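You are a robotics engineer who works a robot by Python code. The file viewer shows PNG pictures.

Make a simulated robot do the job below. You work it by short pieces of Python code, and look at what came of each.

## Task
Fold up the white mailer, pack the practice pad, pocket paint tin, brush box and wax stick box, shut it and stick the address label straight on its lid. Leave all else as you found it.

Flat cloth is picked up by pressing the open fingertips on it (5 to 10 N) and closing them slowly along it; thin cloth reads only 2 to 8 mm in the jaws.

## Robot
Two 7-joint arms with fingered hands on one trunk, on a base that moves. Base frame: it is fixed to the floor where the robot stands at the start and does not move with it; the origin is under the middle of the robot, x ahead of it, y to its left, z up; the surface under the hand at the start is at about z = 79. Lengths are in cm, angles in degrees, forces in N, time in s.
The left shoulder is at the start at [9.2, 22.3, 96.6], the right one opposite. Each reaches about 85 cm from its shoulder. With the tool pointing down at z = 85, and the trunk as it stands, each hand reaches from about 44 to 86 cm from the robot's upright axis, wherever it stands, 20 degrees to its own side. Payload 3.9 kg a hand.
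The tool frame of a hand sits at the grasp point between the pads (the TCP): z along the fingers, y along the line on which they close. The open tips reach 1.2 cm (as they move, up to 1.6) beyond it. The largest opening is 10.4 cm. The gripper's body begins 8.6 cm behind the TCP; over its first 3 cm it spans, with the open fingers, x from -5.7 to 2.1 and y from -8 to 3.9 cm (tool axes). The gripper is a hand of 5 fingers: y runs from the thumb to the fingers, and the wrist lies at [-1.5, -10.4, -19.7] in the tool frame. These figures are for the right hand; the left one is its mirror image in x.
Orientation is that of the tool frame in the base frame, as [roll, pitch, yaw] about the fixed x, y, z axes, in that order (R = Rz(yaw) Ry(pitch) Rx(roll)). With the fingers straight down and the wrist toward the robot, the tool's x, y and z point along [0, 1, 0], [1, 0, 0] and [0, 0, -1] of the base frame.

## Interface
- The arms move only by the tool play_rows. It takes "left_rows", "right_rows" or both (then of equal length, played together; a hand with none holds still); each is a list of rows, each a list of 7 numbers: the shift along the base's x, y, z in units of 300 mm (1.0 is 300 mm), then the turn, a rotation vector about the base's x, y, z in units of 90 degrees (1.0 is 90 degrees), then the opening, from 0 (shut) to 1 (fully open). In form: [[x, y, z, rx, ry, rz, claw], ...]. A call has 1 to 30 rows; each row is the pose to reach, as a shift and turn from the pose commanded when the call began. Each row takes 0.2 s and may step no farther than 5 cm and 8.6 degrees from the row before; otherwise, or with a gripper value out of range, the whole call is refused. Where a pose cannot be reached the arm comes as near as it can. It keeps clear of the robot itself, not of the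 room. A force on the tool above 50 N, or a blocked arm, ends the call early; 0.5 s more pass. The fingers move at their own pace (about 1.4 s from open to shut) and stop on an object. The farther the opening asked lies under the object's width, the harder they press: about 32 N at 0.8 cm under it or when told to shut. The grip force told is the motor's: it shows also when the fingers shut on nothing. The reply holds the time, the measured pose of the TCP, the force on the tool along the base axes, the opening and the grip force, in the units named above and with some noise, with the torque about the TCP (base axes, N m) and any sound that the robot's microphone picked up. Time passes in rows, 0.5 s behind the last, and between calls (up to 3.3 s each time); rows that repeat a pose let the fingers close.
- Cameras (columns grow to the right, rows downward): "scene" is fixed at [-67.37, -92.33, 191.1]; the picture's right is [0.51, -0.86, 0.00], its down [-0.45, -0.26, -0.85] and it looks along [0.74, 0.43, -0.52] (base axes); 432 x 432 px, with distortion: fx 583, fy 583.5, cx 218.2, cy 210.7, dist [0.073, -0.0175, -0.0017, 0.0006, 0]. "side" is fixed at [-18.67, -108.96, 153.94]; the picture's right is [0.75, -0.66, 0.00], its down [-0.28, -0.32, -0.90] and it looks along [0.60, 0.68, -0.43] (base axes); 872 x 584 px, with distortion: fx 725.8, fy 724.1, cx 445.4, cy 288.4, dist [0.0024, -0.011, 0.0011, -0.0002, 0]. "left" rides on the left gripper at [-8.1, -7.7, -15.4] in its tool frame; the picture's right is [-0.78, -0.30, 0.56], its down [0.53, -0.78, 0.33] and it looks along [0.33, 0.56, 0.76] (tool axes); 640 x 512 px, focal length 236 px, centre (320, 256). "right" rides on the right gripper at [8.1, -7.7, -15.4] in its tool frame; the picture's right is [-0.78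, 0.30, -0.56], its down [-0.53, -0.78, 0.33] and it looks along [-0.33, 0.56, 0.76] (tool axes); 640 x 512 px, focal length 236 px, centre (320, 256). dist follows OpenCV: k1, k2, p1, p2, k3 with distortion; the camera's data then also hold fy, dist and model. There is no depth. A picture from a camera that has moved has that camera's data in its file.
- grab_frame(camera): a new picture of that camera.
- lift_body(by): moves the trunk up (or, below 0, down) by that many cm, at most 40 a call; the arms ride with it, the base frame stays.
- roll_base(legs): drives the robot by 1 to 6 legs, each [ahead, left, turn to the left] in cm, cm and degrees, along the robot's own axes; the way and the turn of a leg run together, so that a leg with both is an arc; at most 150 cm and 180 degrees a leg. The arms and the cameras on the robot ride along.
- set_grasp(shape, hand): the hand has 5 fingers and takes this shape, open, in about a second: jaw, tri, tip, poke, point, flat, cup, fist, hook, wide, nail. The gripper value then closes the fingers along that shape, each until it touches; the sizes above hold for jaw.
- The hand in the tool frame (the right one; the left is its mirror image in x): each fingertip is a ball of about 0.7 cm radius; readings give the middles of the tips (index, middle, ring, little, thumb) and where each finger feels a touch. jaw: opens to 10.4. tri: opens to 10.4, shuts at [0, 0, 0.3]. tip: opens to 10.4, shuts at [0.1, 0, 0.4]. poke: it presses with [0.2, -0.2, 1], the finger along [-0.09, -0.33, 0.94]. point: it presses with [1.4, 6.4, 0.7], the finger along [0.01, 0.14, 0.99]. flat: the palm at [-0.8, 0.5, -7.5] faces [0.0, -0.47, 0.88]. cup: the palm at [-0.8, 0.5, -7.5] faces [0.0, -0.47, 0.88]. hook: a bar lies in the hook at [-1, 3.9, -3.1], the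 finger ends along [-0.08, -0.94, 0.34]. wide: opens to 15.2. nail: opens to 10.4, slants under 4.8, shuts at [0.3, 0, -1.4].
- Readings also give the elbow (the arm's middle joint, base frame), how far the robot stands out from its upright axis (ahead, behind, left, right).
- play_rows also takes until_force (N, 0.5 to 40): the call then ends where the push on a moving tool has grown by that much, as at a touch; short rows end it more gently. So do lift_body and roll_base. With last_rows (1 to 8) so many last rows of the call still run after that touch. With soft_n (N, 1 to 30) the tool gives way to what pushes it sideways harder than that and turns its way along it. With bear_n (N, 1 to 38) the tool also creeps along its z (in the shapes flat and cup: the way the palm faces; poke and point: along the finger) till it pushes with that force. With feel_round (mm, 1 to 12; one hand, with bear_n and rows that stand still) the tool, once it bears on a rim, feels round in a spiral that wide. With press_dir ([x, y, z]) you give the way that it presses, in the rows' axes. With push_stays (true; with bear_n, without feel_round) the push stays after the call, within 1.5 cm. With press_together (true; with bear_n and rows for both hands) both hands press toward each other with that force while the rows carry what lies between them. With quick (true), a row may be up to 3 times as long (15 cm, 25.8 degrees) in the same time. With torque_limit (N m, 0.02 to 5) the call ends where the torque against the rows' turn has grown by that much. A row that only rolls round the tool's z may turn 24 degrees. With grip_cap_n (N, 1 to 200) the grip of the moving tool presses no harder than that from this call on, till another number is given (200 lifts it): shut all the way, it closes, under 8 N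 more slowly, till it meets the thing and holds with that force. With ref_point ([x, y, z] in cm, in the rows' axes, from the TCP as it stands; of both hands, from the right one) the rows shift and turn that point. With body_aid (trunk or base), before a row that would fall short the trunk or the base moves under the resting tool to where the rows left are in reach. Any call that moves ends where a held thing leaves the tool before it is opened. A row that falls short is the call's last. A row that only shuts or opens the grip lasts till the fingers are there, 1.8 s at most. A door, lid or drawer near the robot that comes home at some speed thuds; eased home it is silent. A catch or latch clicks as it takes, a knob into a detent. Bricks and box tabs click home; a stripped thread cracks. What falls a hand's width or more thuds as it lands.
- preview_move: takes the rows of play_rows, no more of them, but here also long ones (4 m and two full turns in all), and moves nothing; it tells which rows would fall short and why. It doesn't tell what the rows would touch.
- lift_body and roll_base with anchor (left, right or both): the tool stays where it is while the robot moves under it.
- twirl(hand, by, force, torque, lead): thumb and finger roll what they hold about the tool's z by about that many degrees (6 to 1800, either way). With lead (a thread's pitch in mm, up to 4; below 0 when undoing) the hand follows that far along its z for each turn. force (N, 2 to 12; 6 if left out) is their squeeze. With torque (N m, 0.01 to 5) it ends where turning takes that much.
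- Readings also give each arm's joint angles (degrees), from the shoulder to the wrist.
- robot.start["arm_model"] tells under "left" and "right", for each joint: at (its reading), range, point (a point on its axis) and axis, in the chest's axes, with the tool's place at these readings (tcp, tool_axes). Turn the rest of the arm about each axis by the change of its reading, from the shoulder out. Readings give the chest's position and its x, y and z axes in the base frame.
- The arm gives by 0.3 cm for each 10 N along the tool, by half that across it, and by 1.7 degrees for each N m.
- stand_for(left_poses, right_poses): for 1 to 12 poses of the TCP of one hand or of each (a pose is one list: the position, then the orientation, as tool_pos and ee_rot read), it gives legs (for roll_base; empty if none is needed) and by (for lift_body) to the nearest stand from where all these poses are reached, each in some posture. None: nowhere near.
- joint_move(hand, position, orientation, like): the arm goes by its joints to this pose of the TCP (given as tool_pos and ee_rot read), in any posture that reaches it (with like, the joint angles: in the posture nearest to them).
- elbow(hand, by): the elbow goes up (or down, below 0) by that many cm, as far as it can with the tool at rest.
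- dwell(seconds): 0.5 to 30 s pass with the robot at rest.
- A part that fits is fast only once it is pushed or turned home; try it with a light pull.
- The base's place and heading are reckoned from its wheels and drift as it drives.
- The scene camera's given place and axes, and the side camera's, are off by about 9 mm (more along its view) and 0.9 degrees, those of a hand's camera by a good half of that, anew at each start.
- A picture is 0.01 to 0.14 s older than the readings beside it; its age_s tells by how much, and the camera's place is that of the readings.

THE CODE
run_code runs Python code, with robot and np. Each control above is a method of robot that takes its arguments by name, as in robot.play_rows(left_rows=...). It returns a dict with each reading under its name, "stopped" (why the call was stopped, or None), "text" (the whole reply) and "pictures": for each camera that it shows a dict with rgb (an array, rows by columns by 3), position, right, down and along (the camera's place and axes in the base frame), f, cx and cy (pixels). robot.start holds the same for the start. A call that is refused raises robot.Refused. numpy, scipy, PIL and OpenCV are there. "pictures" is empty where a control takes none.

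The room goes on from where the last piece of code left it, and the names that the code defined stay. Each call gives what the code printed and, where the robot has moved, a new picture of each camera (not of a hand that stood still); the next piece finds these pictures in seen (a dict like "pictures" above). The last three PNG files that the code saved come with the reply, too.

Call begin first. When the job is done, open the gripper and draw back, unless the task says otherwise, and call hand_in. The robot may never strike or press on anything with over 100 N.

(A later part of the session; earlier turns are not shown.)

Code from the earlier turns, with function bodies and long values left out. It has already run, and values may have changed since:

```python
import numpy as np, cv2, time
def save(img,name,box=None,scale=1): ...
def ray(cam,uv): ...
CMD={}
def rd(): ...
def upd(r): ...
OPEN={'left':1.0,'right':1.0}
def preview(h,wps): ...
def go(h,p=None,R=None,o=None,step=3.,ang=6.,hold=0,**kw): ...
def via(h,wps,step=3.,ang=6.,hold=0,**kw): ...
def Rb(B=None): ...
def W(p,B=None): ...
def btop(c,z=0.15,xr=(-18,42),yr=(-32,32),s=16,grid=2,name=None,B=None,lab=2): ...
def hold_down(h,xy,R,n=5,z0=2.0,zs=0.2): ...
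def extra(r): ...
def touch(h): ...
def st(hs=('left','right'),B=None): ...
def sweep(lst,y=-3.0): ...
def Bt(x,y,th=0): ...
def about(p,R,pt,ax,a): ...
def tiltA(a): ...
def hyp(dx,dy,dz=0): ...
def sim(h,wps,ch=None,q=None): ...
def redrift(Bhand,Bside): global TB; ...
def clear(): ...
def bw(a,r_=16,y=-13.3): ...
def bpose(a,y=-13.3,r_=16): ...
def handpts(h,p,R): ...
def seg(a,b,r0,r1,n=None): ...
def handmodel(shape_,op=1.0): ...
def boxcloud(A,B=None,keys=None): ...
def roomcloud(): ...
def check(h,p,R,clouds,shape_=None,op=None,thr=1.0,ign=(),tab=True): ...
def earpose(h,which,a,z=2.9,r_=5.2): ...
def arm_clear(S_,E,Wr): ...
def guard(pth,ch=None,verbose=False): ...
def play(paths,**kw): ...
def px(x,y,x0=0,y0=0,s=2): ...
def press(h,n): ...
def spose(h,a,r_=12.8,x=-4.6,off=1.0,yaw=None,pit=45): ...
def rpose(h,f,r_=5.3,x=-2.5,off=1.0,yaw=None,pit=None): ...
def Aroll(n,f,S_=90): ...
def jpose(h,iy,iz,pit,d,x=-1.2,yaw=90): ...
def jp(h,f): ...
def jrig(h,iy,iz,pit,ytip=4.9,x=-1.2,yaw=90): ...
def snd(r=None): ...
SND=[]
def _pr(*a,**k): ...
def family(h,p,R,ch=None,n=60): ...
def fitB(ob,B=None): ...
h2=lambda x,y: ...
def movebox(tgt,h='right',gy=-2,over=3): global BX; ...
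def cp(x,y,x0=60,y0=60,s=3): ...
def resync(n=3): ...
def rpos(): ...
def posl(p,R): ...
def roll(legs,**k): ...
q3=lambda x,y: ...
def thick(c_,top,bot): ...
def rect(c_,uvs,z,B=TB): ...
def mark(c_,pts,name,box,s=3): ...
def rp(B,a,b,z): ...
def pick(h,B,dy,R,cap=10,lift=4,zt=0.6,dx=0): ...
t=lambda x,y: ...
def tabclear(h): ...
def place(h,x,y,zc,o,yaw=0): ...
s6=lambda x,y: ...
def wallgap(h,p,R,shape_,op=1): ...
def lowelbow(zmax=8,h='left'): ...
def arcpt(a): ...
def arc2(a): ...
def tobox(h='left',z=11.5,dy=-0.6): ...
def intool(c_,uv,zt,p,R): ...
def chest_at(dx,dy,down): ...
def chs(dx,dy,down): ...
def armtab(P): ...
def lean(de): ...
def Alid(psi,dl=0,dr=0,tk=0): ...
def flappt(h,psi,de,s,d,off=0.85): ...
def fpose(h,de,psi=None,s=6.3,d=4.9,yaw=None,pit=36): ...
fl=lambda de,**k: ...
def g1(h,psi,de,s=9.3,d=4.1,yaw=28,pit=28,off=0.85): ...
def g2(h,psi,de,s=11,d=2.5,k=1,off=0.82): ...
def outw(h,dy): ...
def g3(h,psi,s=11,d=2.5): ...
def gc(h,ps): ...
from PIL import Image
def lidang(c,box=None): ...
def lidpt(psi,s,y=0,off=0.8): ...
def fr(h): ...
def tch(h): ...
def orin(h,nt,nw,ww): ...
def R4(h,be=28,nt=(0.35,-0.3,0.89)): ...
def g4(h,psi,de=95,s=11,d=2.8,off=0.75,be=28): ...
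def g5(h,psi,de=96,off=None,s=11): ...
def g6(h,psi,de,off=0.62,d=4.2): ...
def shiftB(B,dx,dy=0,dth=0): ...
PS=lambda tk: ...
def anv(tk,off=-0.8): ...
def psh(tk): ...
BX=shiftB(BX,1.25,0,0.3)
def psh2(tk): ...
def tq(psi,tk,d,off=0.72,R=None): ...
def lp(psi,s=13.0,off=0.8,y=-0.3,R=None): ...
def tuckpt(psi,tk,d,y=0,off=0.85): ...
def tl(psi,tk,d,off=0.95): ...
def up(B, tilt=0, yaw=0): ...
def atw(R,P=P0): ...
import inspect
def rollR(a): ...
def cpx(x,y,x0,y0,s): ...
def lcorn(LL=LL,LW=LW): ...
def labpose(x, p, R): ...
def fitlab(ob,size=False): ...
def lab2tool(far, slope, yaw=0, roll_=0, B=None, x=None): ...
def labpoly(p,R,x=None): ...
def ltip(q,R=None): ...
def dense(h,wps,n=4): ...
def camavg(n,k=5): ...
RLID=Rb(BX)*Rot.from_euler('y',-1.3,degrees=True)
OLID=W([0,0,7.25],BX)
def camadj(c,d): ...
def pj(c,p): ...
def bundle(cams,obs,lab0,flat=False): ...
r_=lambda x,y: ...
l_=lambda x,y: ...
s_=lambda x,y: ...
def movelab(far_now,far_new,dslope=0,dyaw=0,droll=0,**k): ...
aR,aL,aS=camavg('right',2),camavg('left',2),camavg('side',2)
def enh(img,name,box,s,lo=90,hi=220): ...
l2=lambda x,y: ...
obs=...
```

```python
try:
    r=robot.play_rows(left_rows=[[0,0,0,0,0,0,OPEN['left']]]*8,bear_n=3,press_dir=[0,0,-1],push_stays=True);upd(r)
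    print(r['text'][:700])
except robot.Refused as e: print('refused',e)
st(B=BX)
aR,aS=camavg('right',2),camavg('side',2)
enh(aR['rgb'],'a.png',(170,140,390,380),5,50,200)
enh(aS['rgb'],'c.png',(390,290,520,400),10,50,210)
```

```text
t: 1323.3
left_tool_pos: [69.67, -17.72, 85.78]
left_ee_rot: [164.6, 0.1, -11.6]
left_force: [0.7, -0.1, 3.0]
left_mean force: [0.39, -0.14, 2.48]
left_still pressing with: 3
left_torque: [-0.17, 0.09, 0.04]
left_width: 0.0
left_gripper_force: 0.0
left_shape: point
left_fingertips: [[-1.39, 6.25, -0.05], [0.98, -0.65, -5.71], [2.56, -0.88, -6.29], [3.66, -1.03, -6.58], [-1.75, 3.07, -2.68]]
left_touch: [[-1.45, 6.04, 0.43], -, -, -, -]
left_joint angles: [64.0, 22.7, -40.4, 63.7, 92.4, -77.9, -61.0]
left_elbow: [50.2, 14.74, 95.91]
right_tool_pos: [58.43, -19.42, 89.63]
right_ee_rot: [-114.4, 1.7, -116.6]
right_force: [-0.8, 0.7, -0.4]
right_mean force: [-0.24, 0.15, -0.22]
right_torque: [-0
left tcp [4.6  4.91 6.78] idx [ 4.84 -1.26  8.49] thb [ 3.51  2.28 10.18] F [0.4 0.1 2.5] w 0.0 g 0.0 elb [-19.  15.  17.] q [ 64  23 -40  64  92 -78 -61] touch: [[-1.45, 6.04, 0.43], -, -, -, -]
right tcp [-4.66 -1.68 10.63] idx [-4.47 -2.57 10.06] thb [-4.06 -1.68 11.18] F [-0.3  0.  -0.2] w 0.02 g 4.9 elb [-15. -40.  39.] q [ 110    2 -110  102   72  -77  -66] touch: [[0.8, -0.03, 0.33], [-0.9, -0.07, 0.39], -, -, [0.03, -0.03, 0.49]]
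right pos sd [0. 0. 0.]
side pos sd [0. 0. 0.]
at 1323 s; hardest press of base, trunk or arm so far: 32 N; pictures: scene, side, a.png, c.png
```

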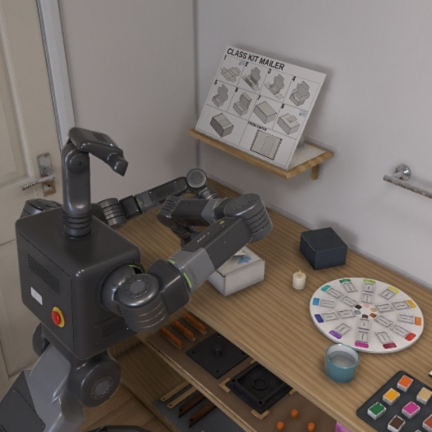

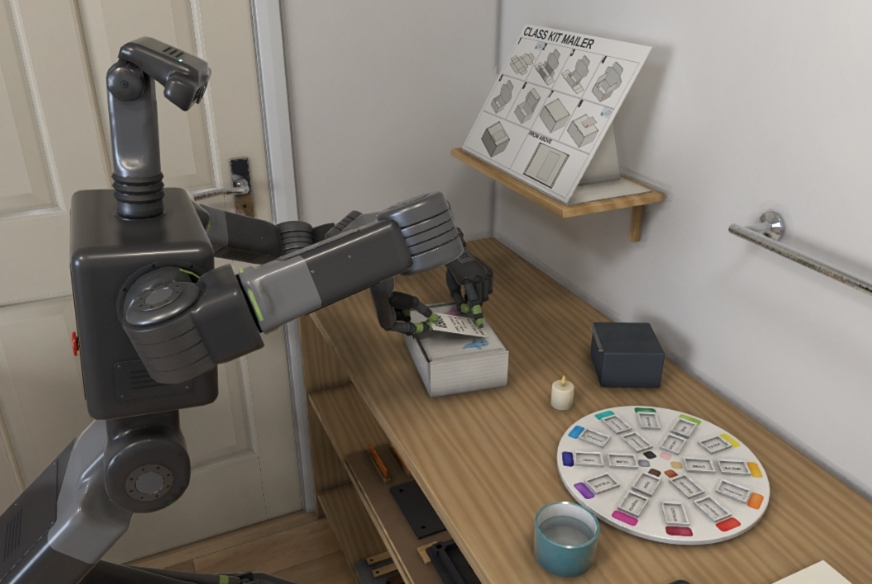

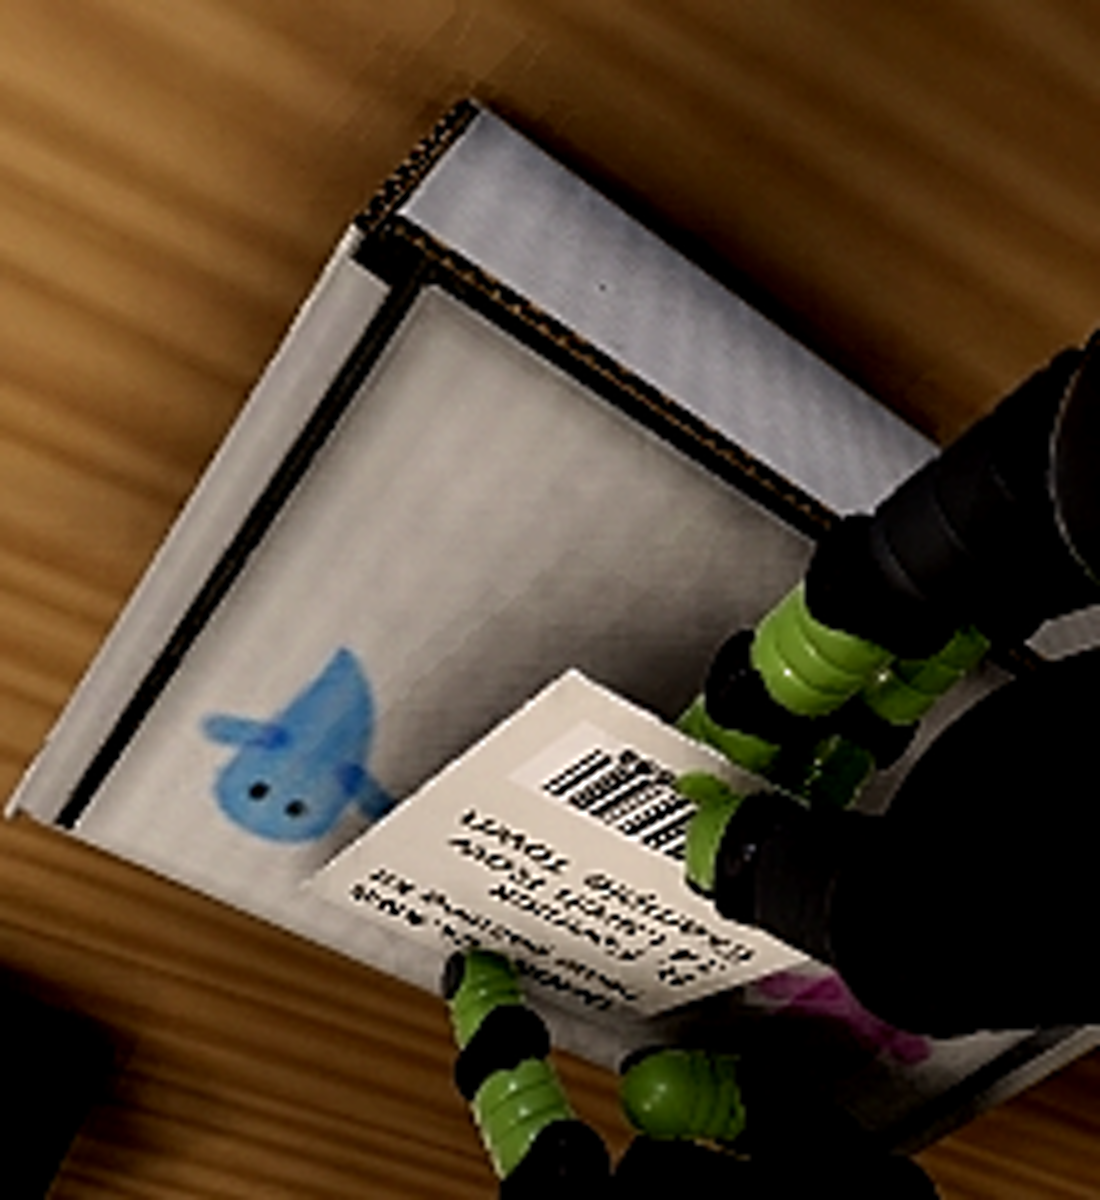

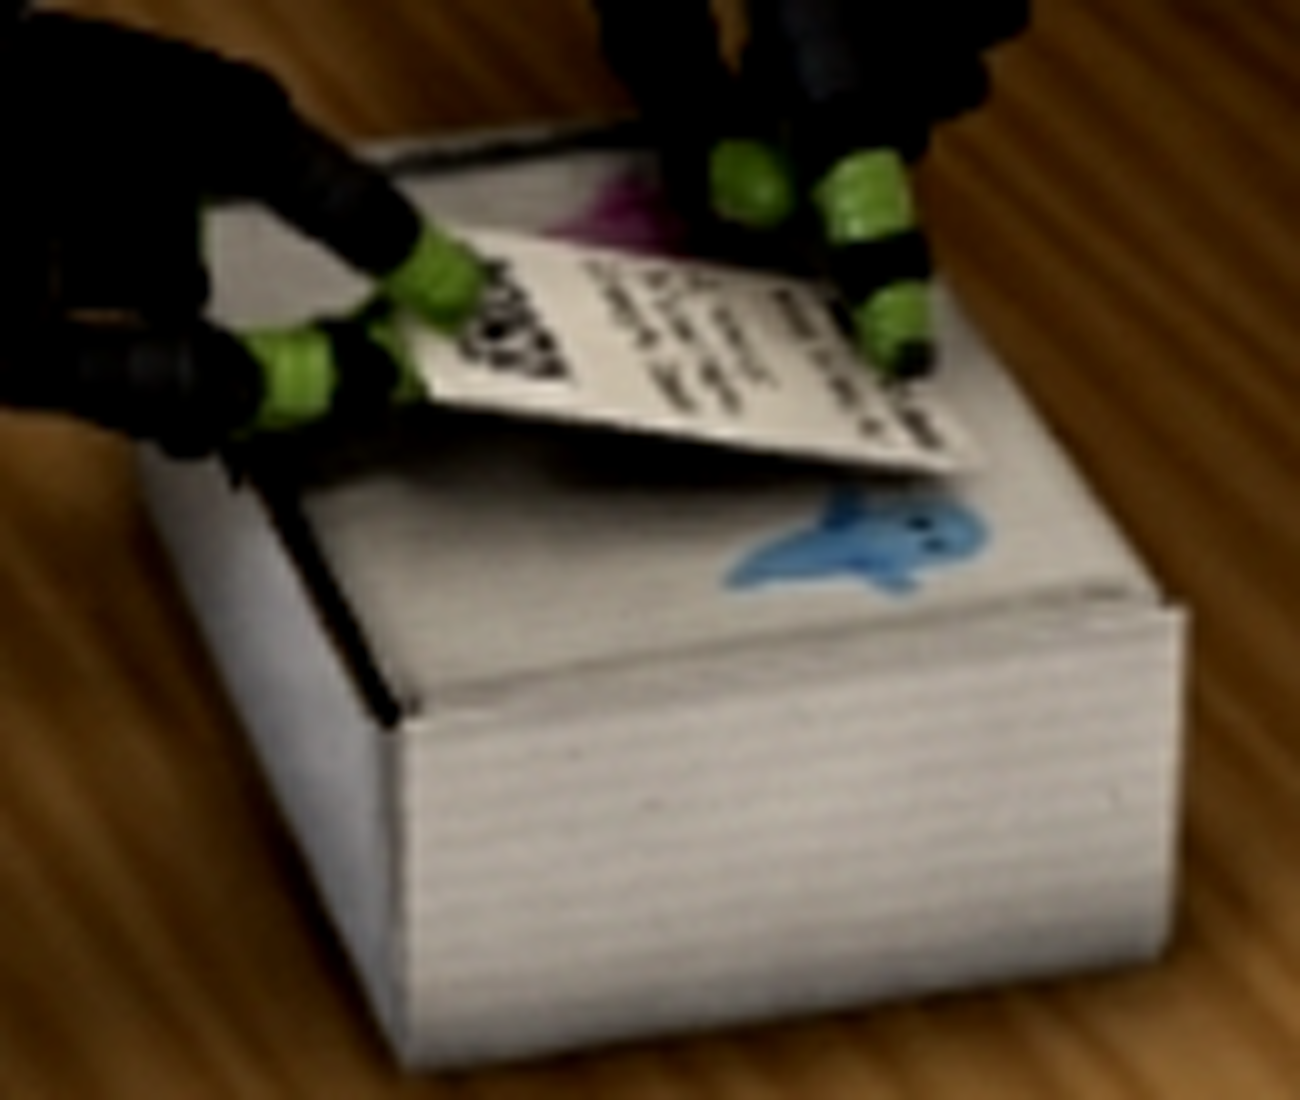

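```python
r=go('right',o=0.07,hold=4)
st(B=BX)
p,R=CMD['right']
r=go('right',p+Rb(BX).apply([-0.8,0,0]),R,step=0.1,hold=2)
st(B=BX)
aR,aS=camavg('right',2),camavg('side',2)
enh(aR['rgb'],'a.png',(170,140,390,380),5,50,200)
enh(aS['rgb'],'c.png',(390,290,520,400),10,50,210)
```

```text
left tcp [4.59 4.89 6.78] idx [ 4.83 -1.28  8.49] thb [ 3.5   2.26 10.18] F [0.4 0.3 3.2] w 0.0 g 0.1 elb [-19.  15.  17.] q [ 64  23 -40  64  92 -78 -61] touch: [[-1.53, 6.11, 0.47], -, -, -, -]
right tcp [-4.65 -1.69 10.64] idx [-4.74 -2.42  9.41] thb [-3.85 -1.72 11.57] F [-0.2 -0.1 -0.3] w 0.96 g 0.0 elb [-15. -40.  39.] q [ 110    2 -110  102   72  -77  -66] 
left tcp [4.58 4.86 6.79] idx [ 4.76 -1.27  8.51] thb [ 3.49  2.23 10.19] F [0.3 0.3 3.1] w 9.6 g 0.0 elb [-19.  15.  17.] q [ 64  23 -40  64  92 -78 -61] touch: [[-1.46, 6.1, 0.48], -, -, -, -]
right tcp [-5.44 -1.73 10.7 ] idx [-5.53 -2.46  9.47] thb [-4.64 -1.76 11.63] F [ 0.1 -0.1 -0.3] w 0.96 g 0.0 elb [-14. -40.  39.] q [ 110    2 -110  103   72  -77  -65] 
right pos sd [0. 0. 0.]
side pos sd [0. 0. 0.]
at 1328 s; hardest press of base, trunk or arm so far: 32 N; pictures: scene, right, left, side, a.png, c.png
```

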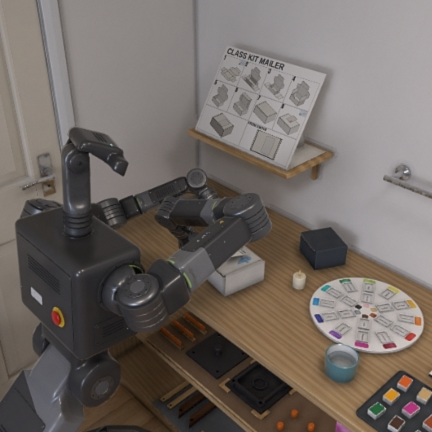

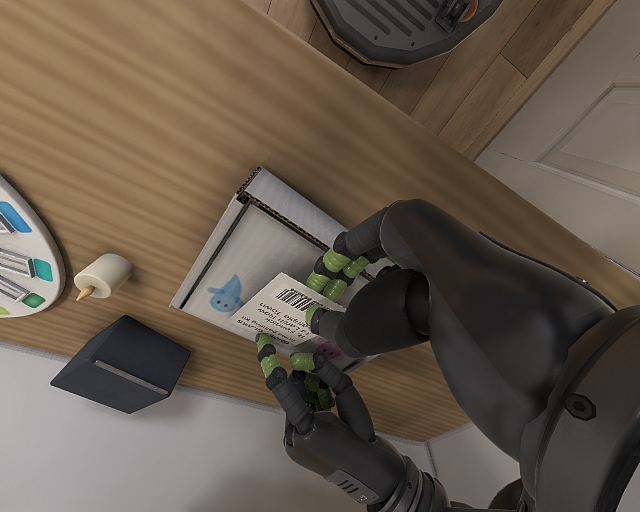

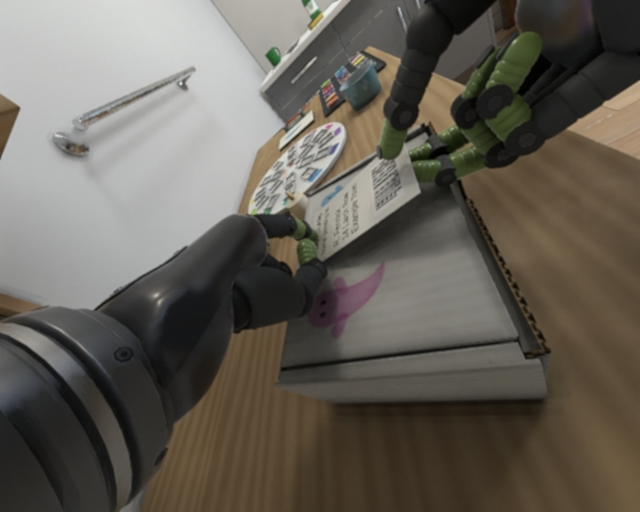

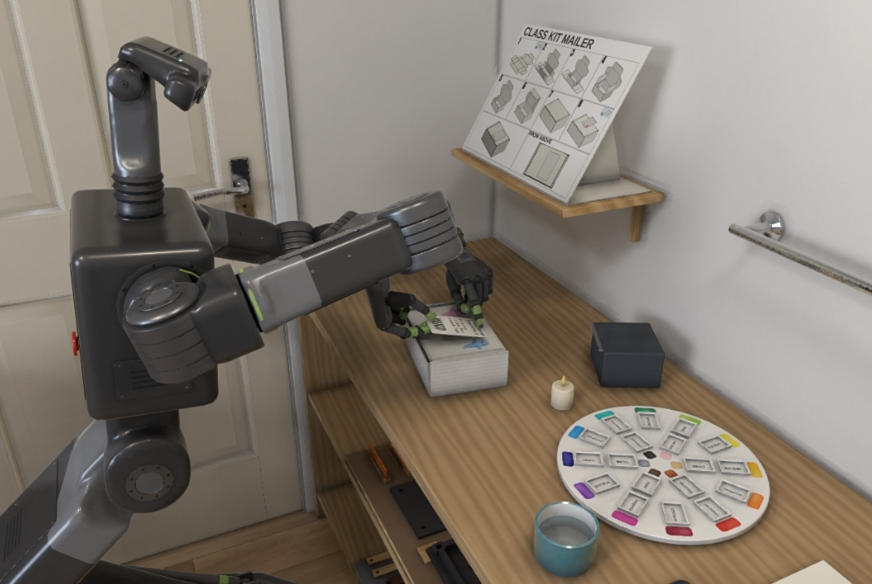

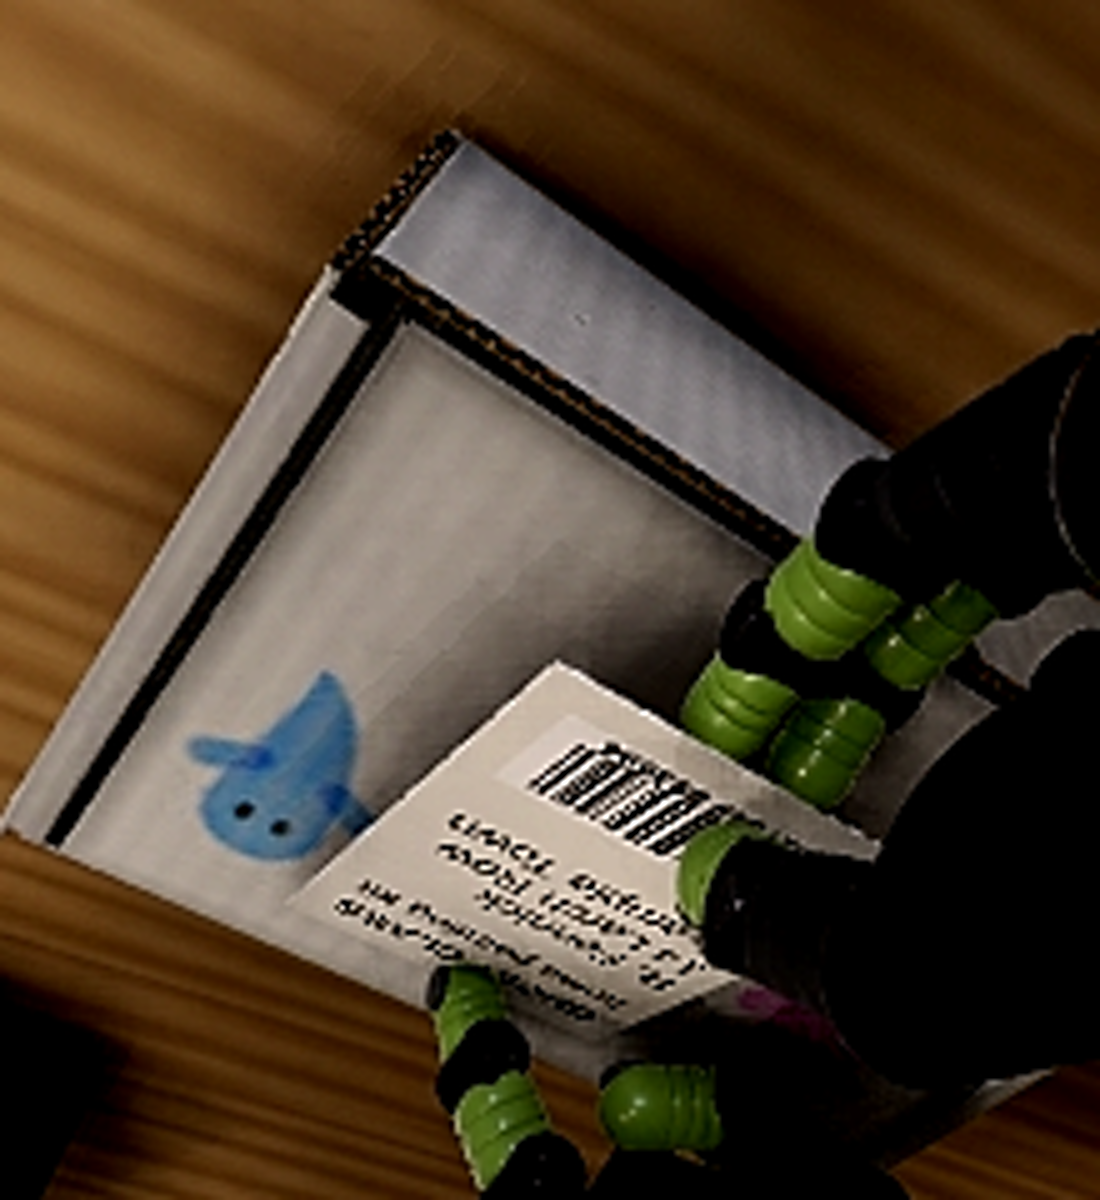

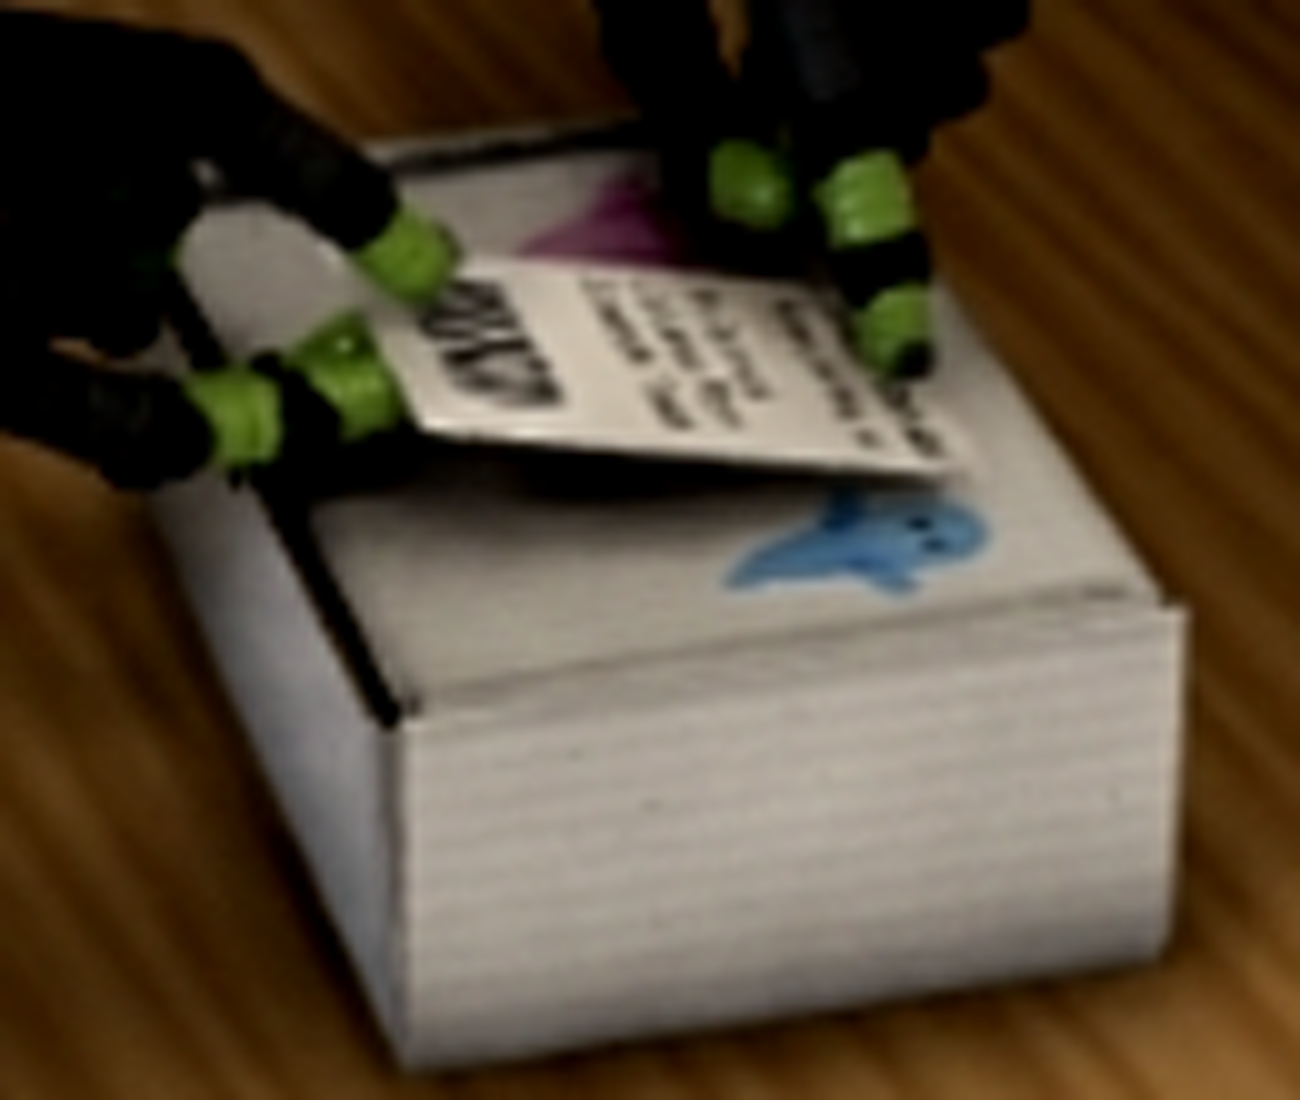

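```python
p,R=CMD['right']
r=go('right',p+Rb(BX).apply([-1.4,0,-0.1]),R,step=0.07,hold=2)
st(B=BX)
r=go('right',p+Rb(BX).apply([-3.5,0,1.0]),R,step=0.4,hold=3)
st(B=BX);print(SND[-2:])
aR,aS=camavg('right',2),camavg('side',2)
enh(aR['rgb'],'a.png',(150,170,370,410),5,50,200)
enh(aS['rgb'],'c.png',(390,290,520,400),10,50,210)
```

```text
left tcp [4.64 4.87 6.54] idx [ 4.94 -1.33  8.15] thb [3.55 2.24 9.94] F [-0.2  0.7  3.2] w 0.0 g 0.0 elb [-19.  15.  17.] q [ 64  23 -40  64  92 -78 -61] touch: [[-1.39, 6.08, 0.54], -, -, -, -]
right tcp [-6.87 -1.83 10.6 ] idx [-6.97 -2.56  9.37] thb [-6.08 -1.86 11.53] F [-0.2  0.4  0. ] w 0.97 g 0.1 elb [-14. -40.  39.] q [ 110    1 -109  105   72  -78  -62] 
left tcp [4.65 4.91 6.5 ] idx [ 4.95 -1.29  8.12] thb [3.55 2.28 9.9 ] F [-0.3  0.7  3. ] w 0.0 g 0.1 elb [-19.  15.  17.] q [ 64  23 -40  64  92 -78 -61] touch: [[-1.28, 6.25, 0.46], -, -, -, -]
right tcp [-9.03 -1.83 11.8 ] idx [-9.12 -2.56 10.57] thb [-8.23 -1.86 12.73] F [-0.1  0.2  0.2] w 0.97 g 0.1 elb [-15. -39.  40.] q [ 111    0 -108  108   73  -80  -60] 
[(507.1, 'heard', 'click, click'), (638.4, 'click, click')]
right pos sd [0. 0. 0.]
side pos sd [0. 0. 0.]
at 1335 s; hardest press of base, trunk or arm so far: 32 N; pictures: scene, right, left, side, a.png, c.png
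```

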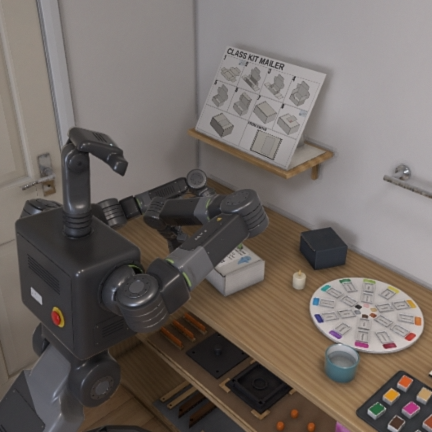

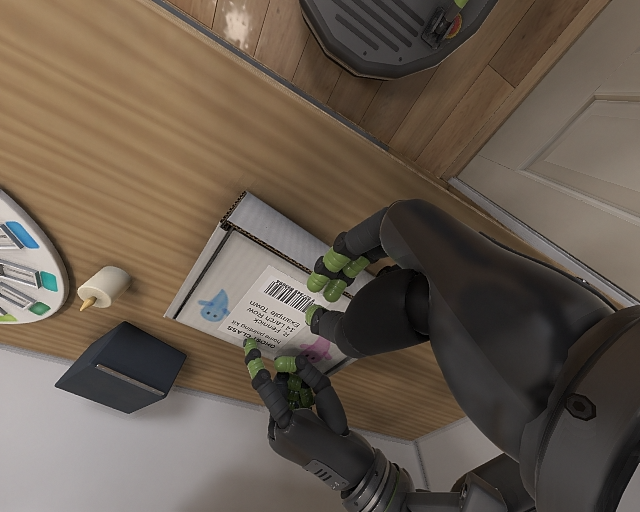

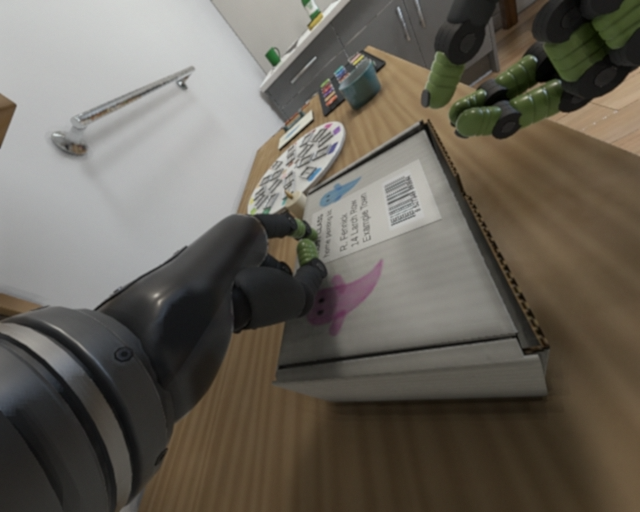

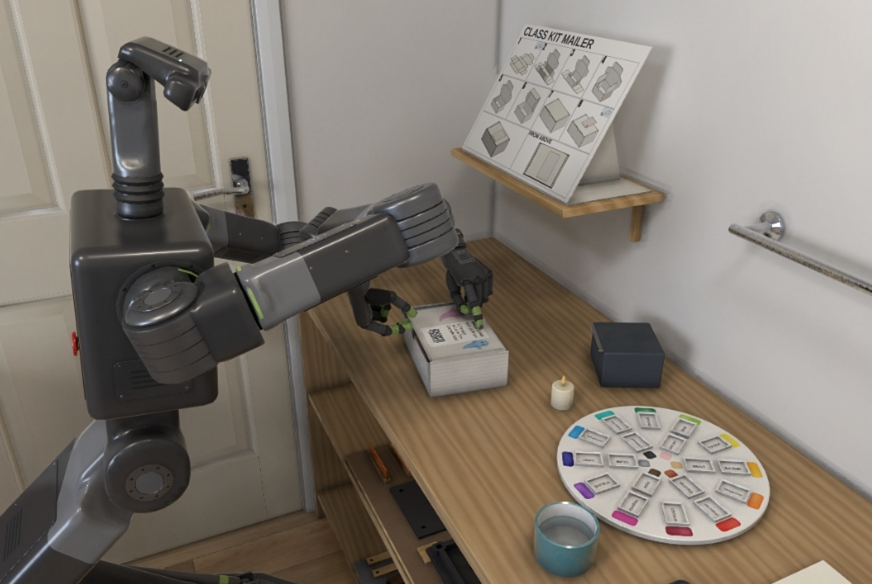

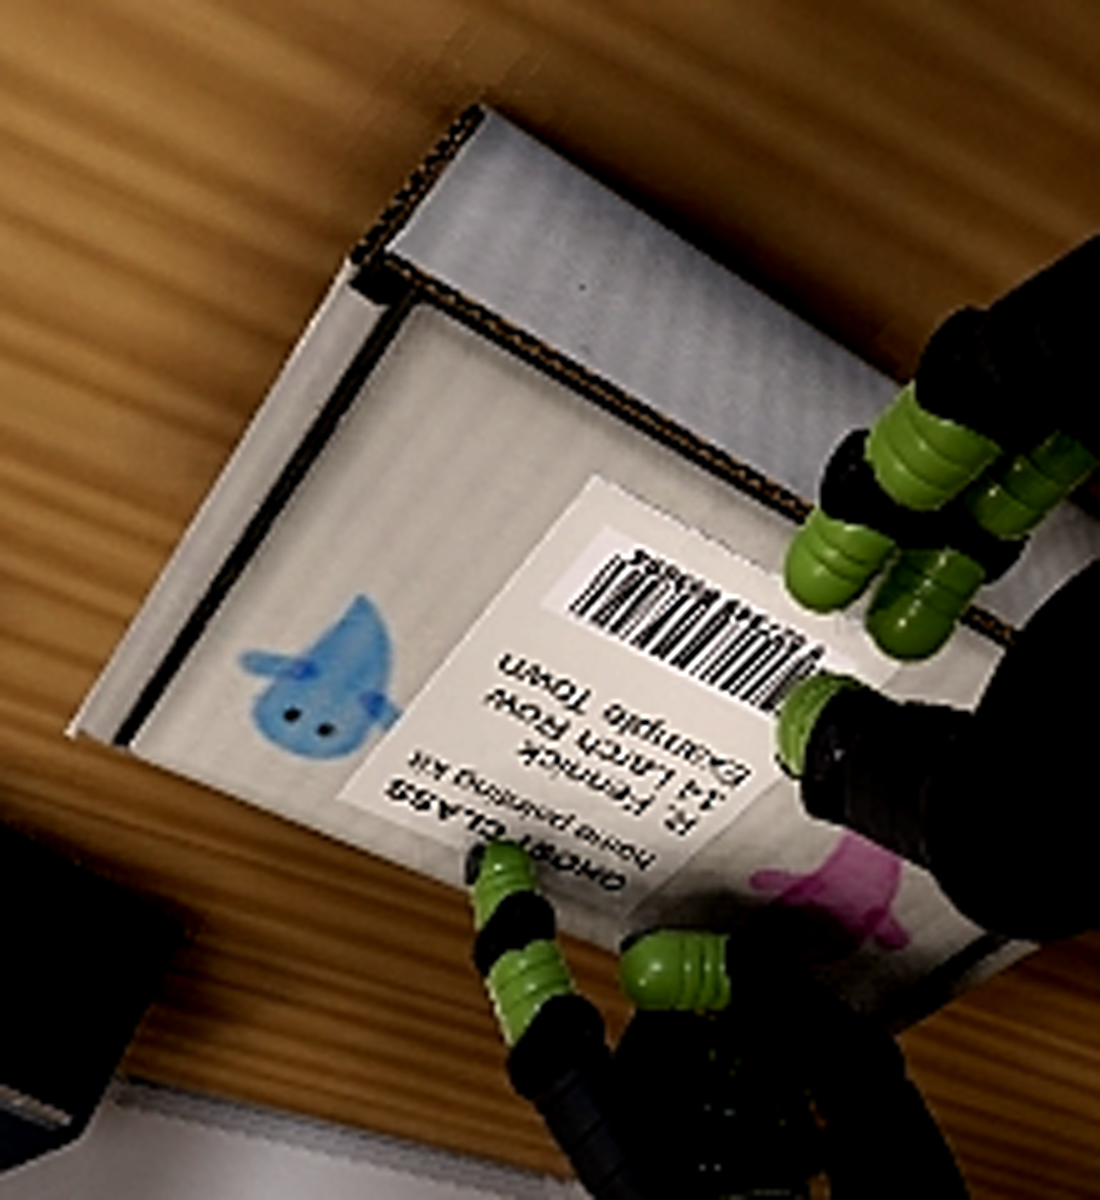

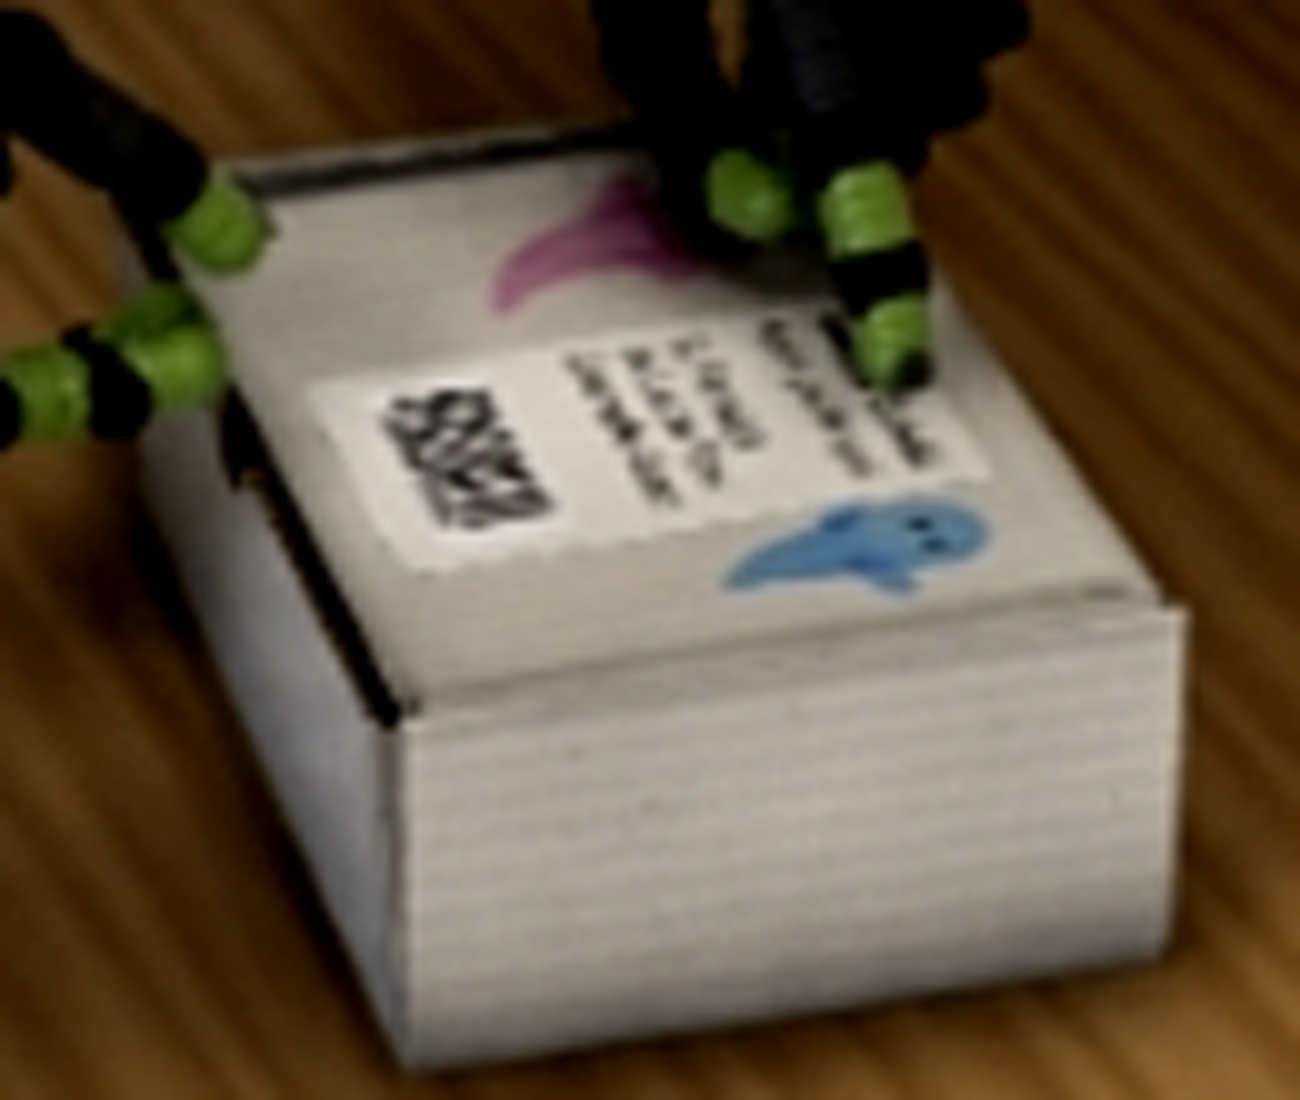

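```python
r3=lambda x,y:cpx(x,y,150,170,5)
cadj=aR
def onlid(c,uv):
    o=RLID.inv().apply(np.asarray(c['position'])-OLID);d=np.asarray(ray(c,uv));d=d[-1] if d.ndim>1 else d;d=RLID.inv().apply(d);return (o-d*o[2]/d[2])[:2]
Pts={k:onlid(aR,r3(*v)) for k,v in dict(FR=(421,305),BR=(133,748),Fe=(795,525),Be=(610,950),nr=(596,476),fr=(338,797),fl=(622,917),ne=(780,577),le=(770,770)).items()}
for k,v in Pts.items():print(k,v.round(2))
ang=lambda a,b:np.degrees(np.arctan2(*(Pts[b]-Pts[a])[::-1]))
print('lid side',ang('FR','BR'),'label side',ang('nr','fr'),ang('le','fl'),'lid front',ang('FR','Fe'),'back',ang('BR','Be'),'label ends',ang('nr','ne'),ang('fr','fl'))
aL=camavg('left',2)
ims=[btop(cc_,7.25,(-10,10),(-13,13),24,2,None,BX) for cc_ in(aR,aL)]
Image.fromarray(np.hstack(ims)).save('a.png')
```

```text
FR [-7.12 -9.58]
BR [ 6.83 -9.48]
Fe [-7.21 -1.84]
Be [6.97 2.85]
nr [-5.87 -5.42]
fr [ 5.6  -5.24]
fl [5.56 2.32]
ne [-5.98 -1.28]
le [-1.23  1.95]
lid side 0.3911350301479353 label side 0.8755386500205731 3.1759985403142794 lid front 90.6836983229219 back 89.31725721605729 label ends 91.55069477877737 90.34827075260084
left pos sd [0. 0. 0.]
at 1335 s; hardest press of base, trunk or arm so far: 32 N; pictures: a.png
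```

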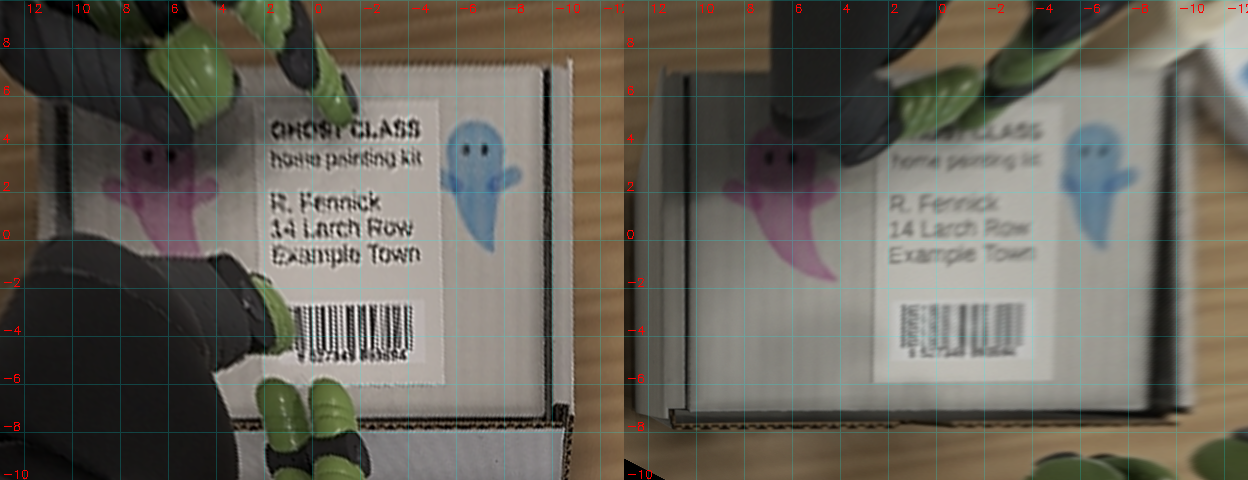

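```python
p,R=CMD['right']
w=[(W([-11,-6,17],BX),R),(W([-9,-13,19],BX),R)]
preview('right',w)
via('right',w,step=2,hold=1)
r=robot.play_rows(left_rows=[[0,0,0,0,0,0,OPEN['left']]]*12,bear_n=6,press_dir=[0,0,-1]);upd(r);st(['left'],BX)
r=robot.play_rows(left_rows=[[0,0,z/30,0,0,0,OPEN['left']] for z in(0.3,0.6,1.2,2,2.5,2.5)]);upd(r)
resync();st(B=BX);print(SND[-2:])
```

```text
every row is in reach
right fingertips at the last pose, as now bent (base frame): [[49.1, -28.2, 96.8], [49.8, -26.7, 96.9], [46.4, -23.3, 101.0], [46.3, -22.0, 101.4], [50.2, -27.9, 99.0]]
left tcp [4.77 4.89 6.25] idx [ 5.01 -1.25  8.01] thb [3.66 2.28 9.66] F [-0.2  1.1  5.2] w 0.0 g 0.0 elb [-19.  15.  17.] q [ 64  22 -40  63  93 -78 -62] touch: [[-1.48, 6.15, 0.44], -, -, -, -]
left resync [-0.07  0.06  1.72] [0.4 0.  0.1]
right resync [-0.02  0.    0.04] [ 0.  -0.3  0. ]
left tcp [4.66 4.77 8.39] idx [ 4.84 -1.34 10.05] thb [ 3.56  2.12 11.77] F [-0.3  0.1  0.1] w 9.6 g 0.0 elb [-18.  15.  17.] q [ 66  23 -40  65  92 -79 -59] 
right tcp [ -9.02 -13.01  19.03] idx [ -9.12 -13.74  17.8 ] thb [ -8.22 -13.04  19.96] F [ 0.  -0.1  0.3] w 0.97 g 0.0 elb [-18. -52.  44.] q [ 121   22 -103  127   80  -84  -65] 
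[(507.1, 'heard', 'click, click'), (638.4, 'click, click')]
at 1342 s; hardest press of base, trunk or arm so far: 32 N; pictures: scene, right, left, side
```

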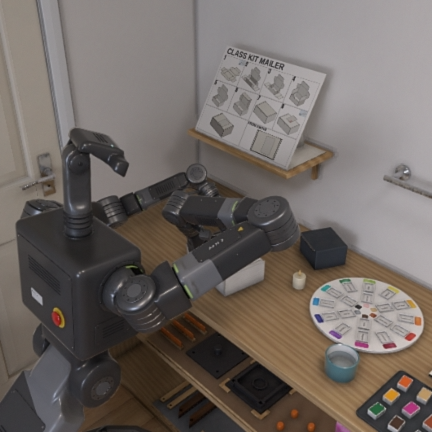

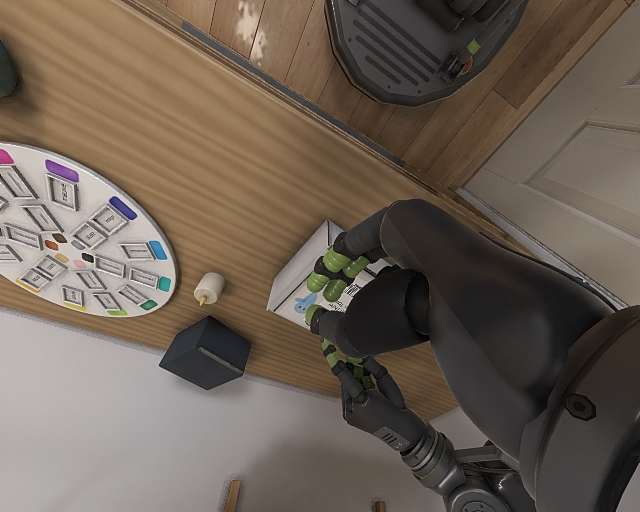

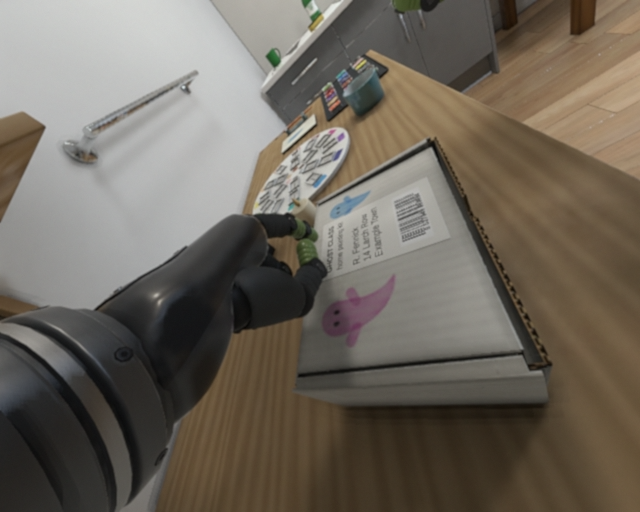

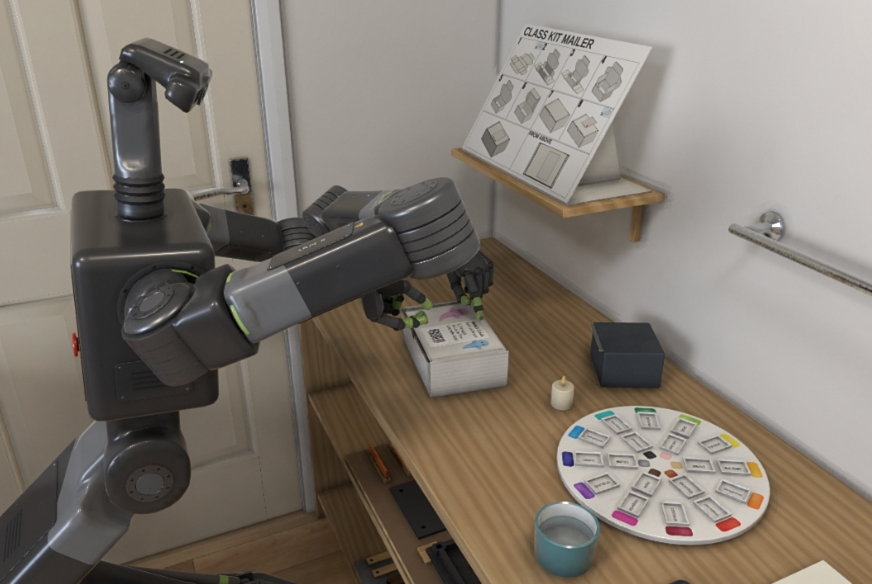

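```python
def dab(x,y,n=6):
    z=7.25+x*0.023+0.72
    go('left',*ltip([x,y,z+1.8]),step=1.5)
    go('left',*ltip([x,y,z+0.7]),step=0.6)
    r=go('left',*ltip([x,y,z-0.8]),step=0.2,until_force=2)
    p0=CMD['left'][0].copy()
    press('left',n)
    r=robot.dwell(seconds=1.0);upd(r)
    go('left',*ltip([x,y,z+1.8]),step=0.6)
dab(0,-1.5)
st(['left'],BX);print(SND[-2:])
```

```text
left tcp [-0.28  4.88  6.12] idx [-0.02 -1.37  7.78] thb [-1.39  2.27  9.53] F [0.4 0.  4.9] w 0.0 g 0.1 elb [-22.  18.  14.] q [ 57  29 -38  79  92 -77 -55] touch: [[-1.32, 6.2, 0.46], -, -, -, -]
left tcp [-0.28  4.98  7.97] idx [-0.05 -1.28  9.56] thb [-1.4   2.34 11.35] F [ 1.   0.9 -0.3] w 9.59 g 0.1 elb [-22.  18.  15.] q [ 58  29 -38  80  92 -78 -52] 
[(507.1, 'heard', 'click, click'), (638.4, 'click, click')]
at 1352 s; hardest press of base, trunk or arm so far: 32 N; pictures: scene, left, side
```

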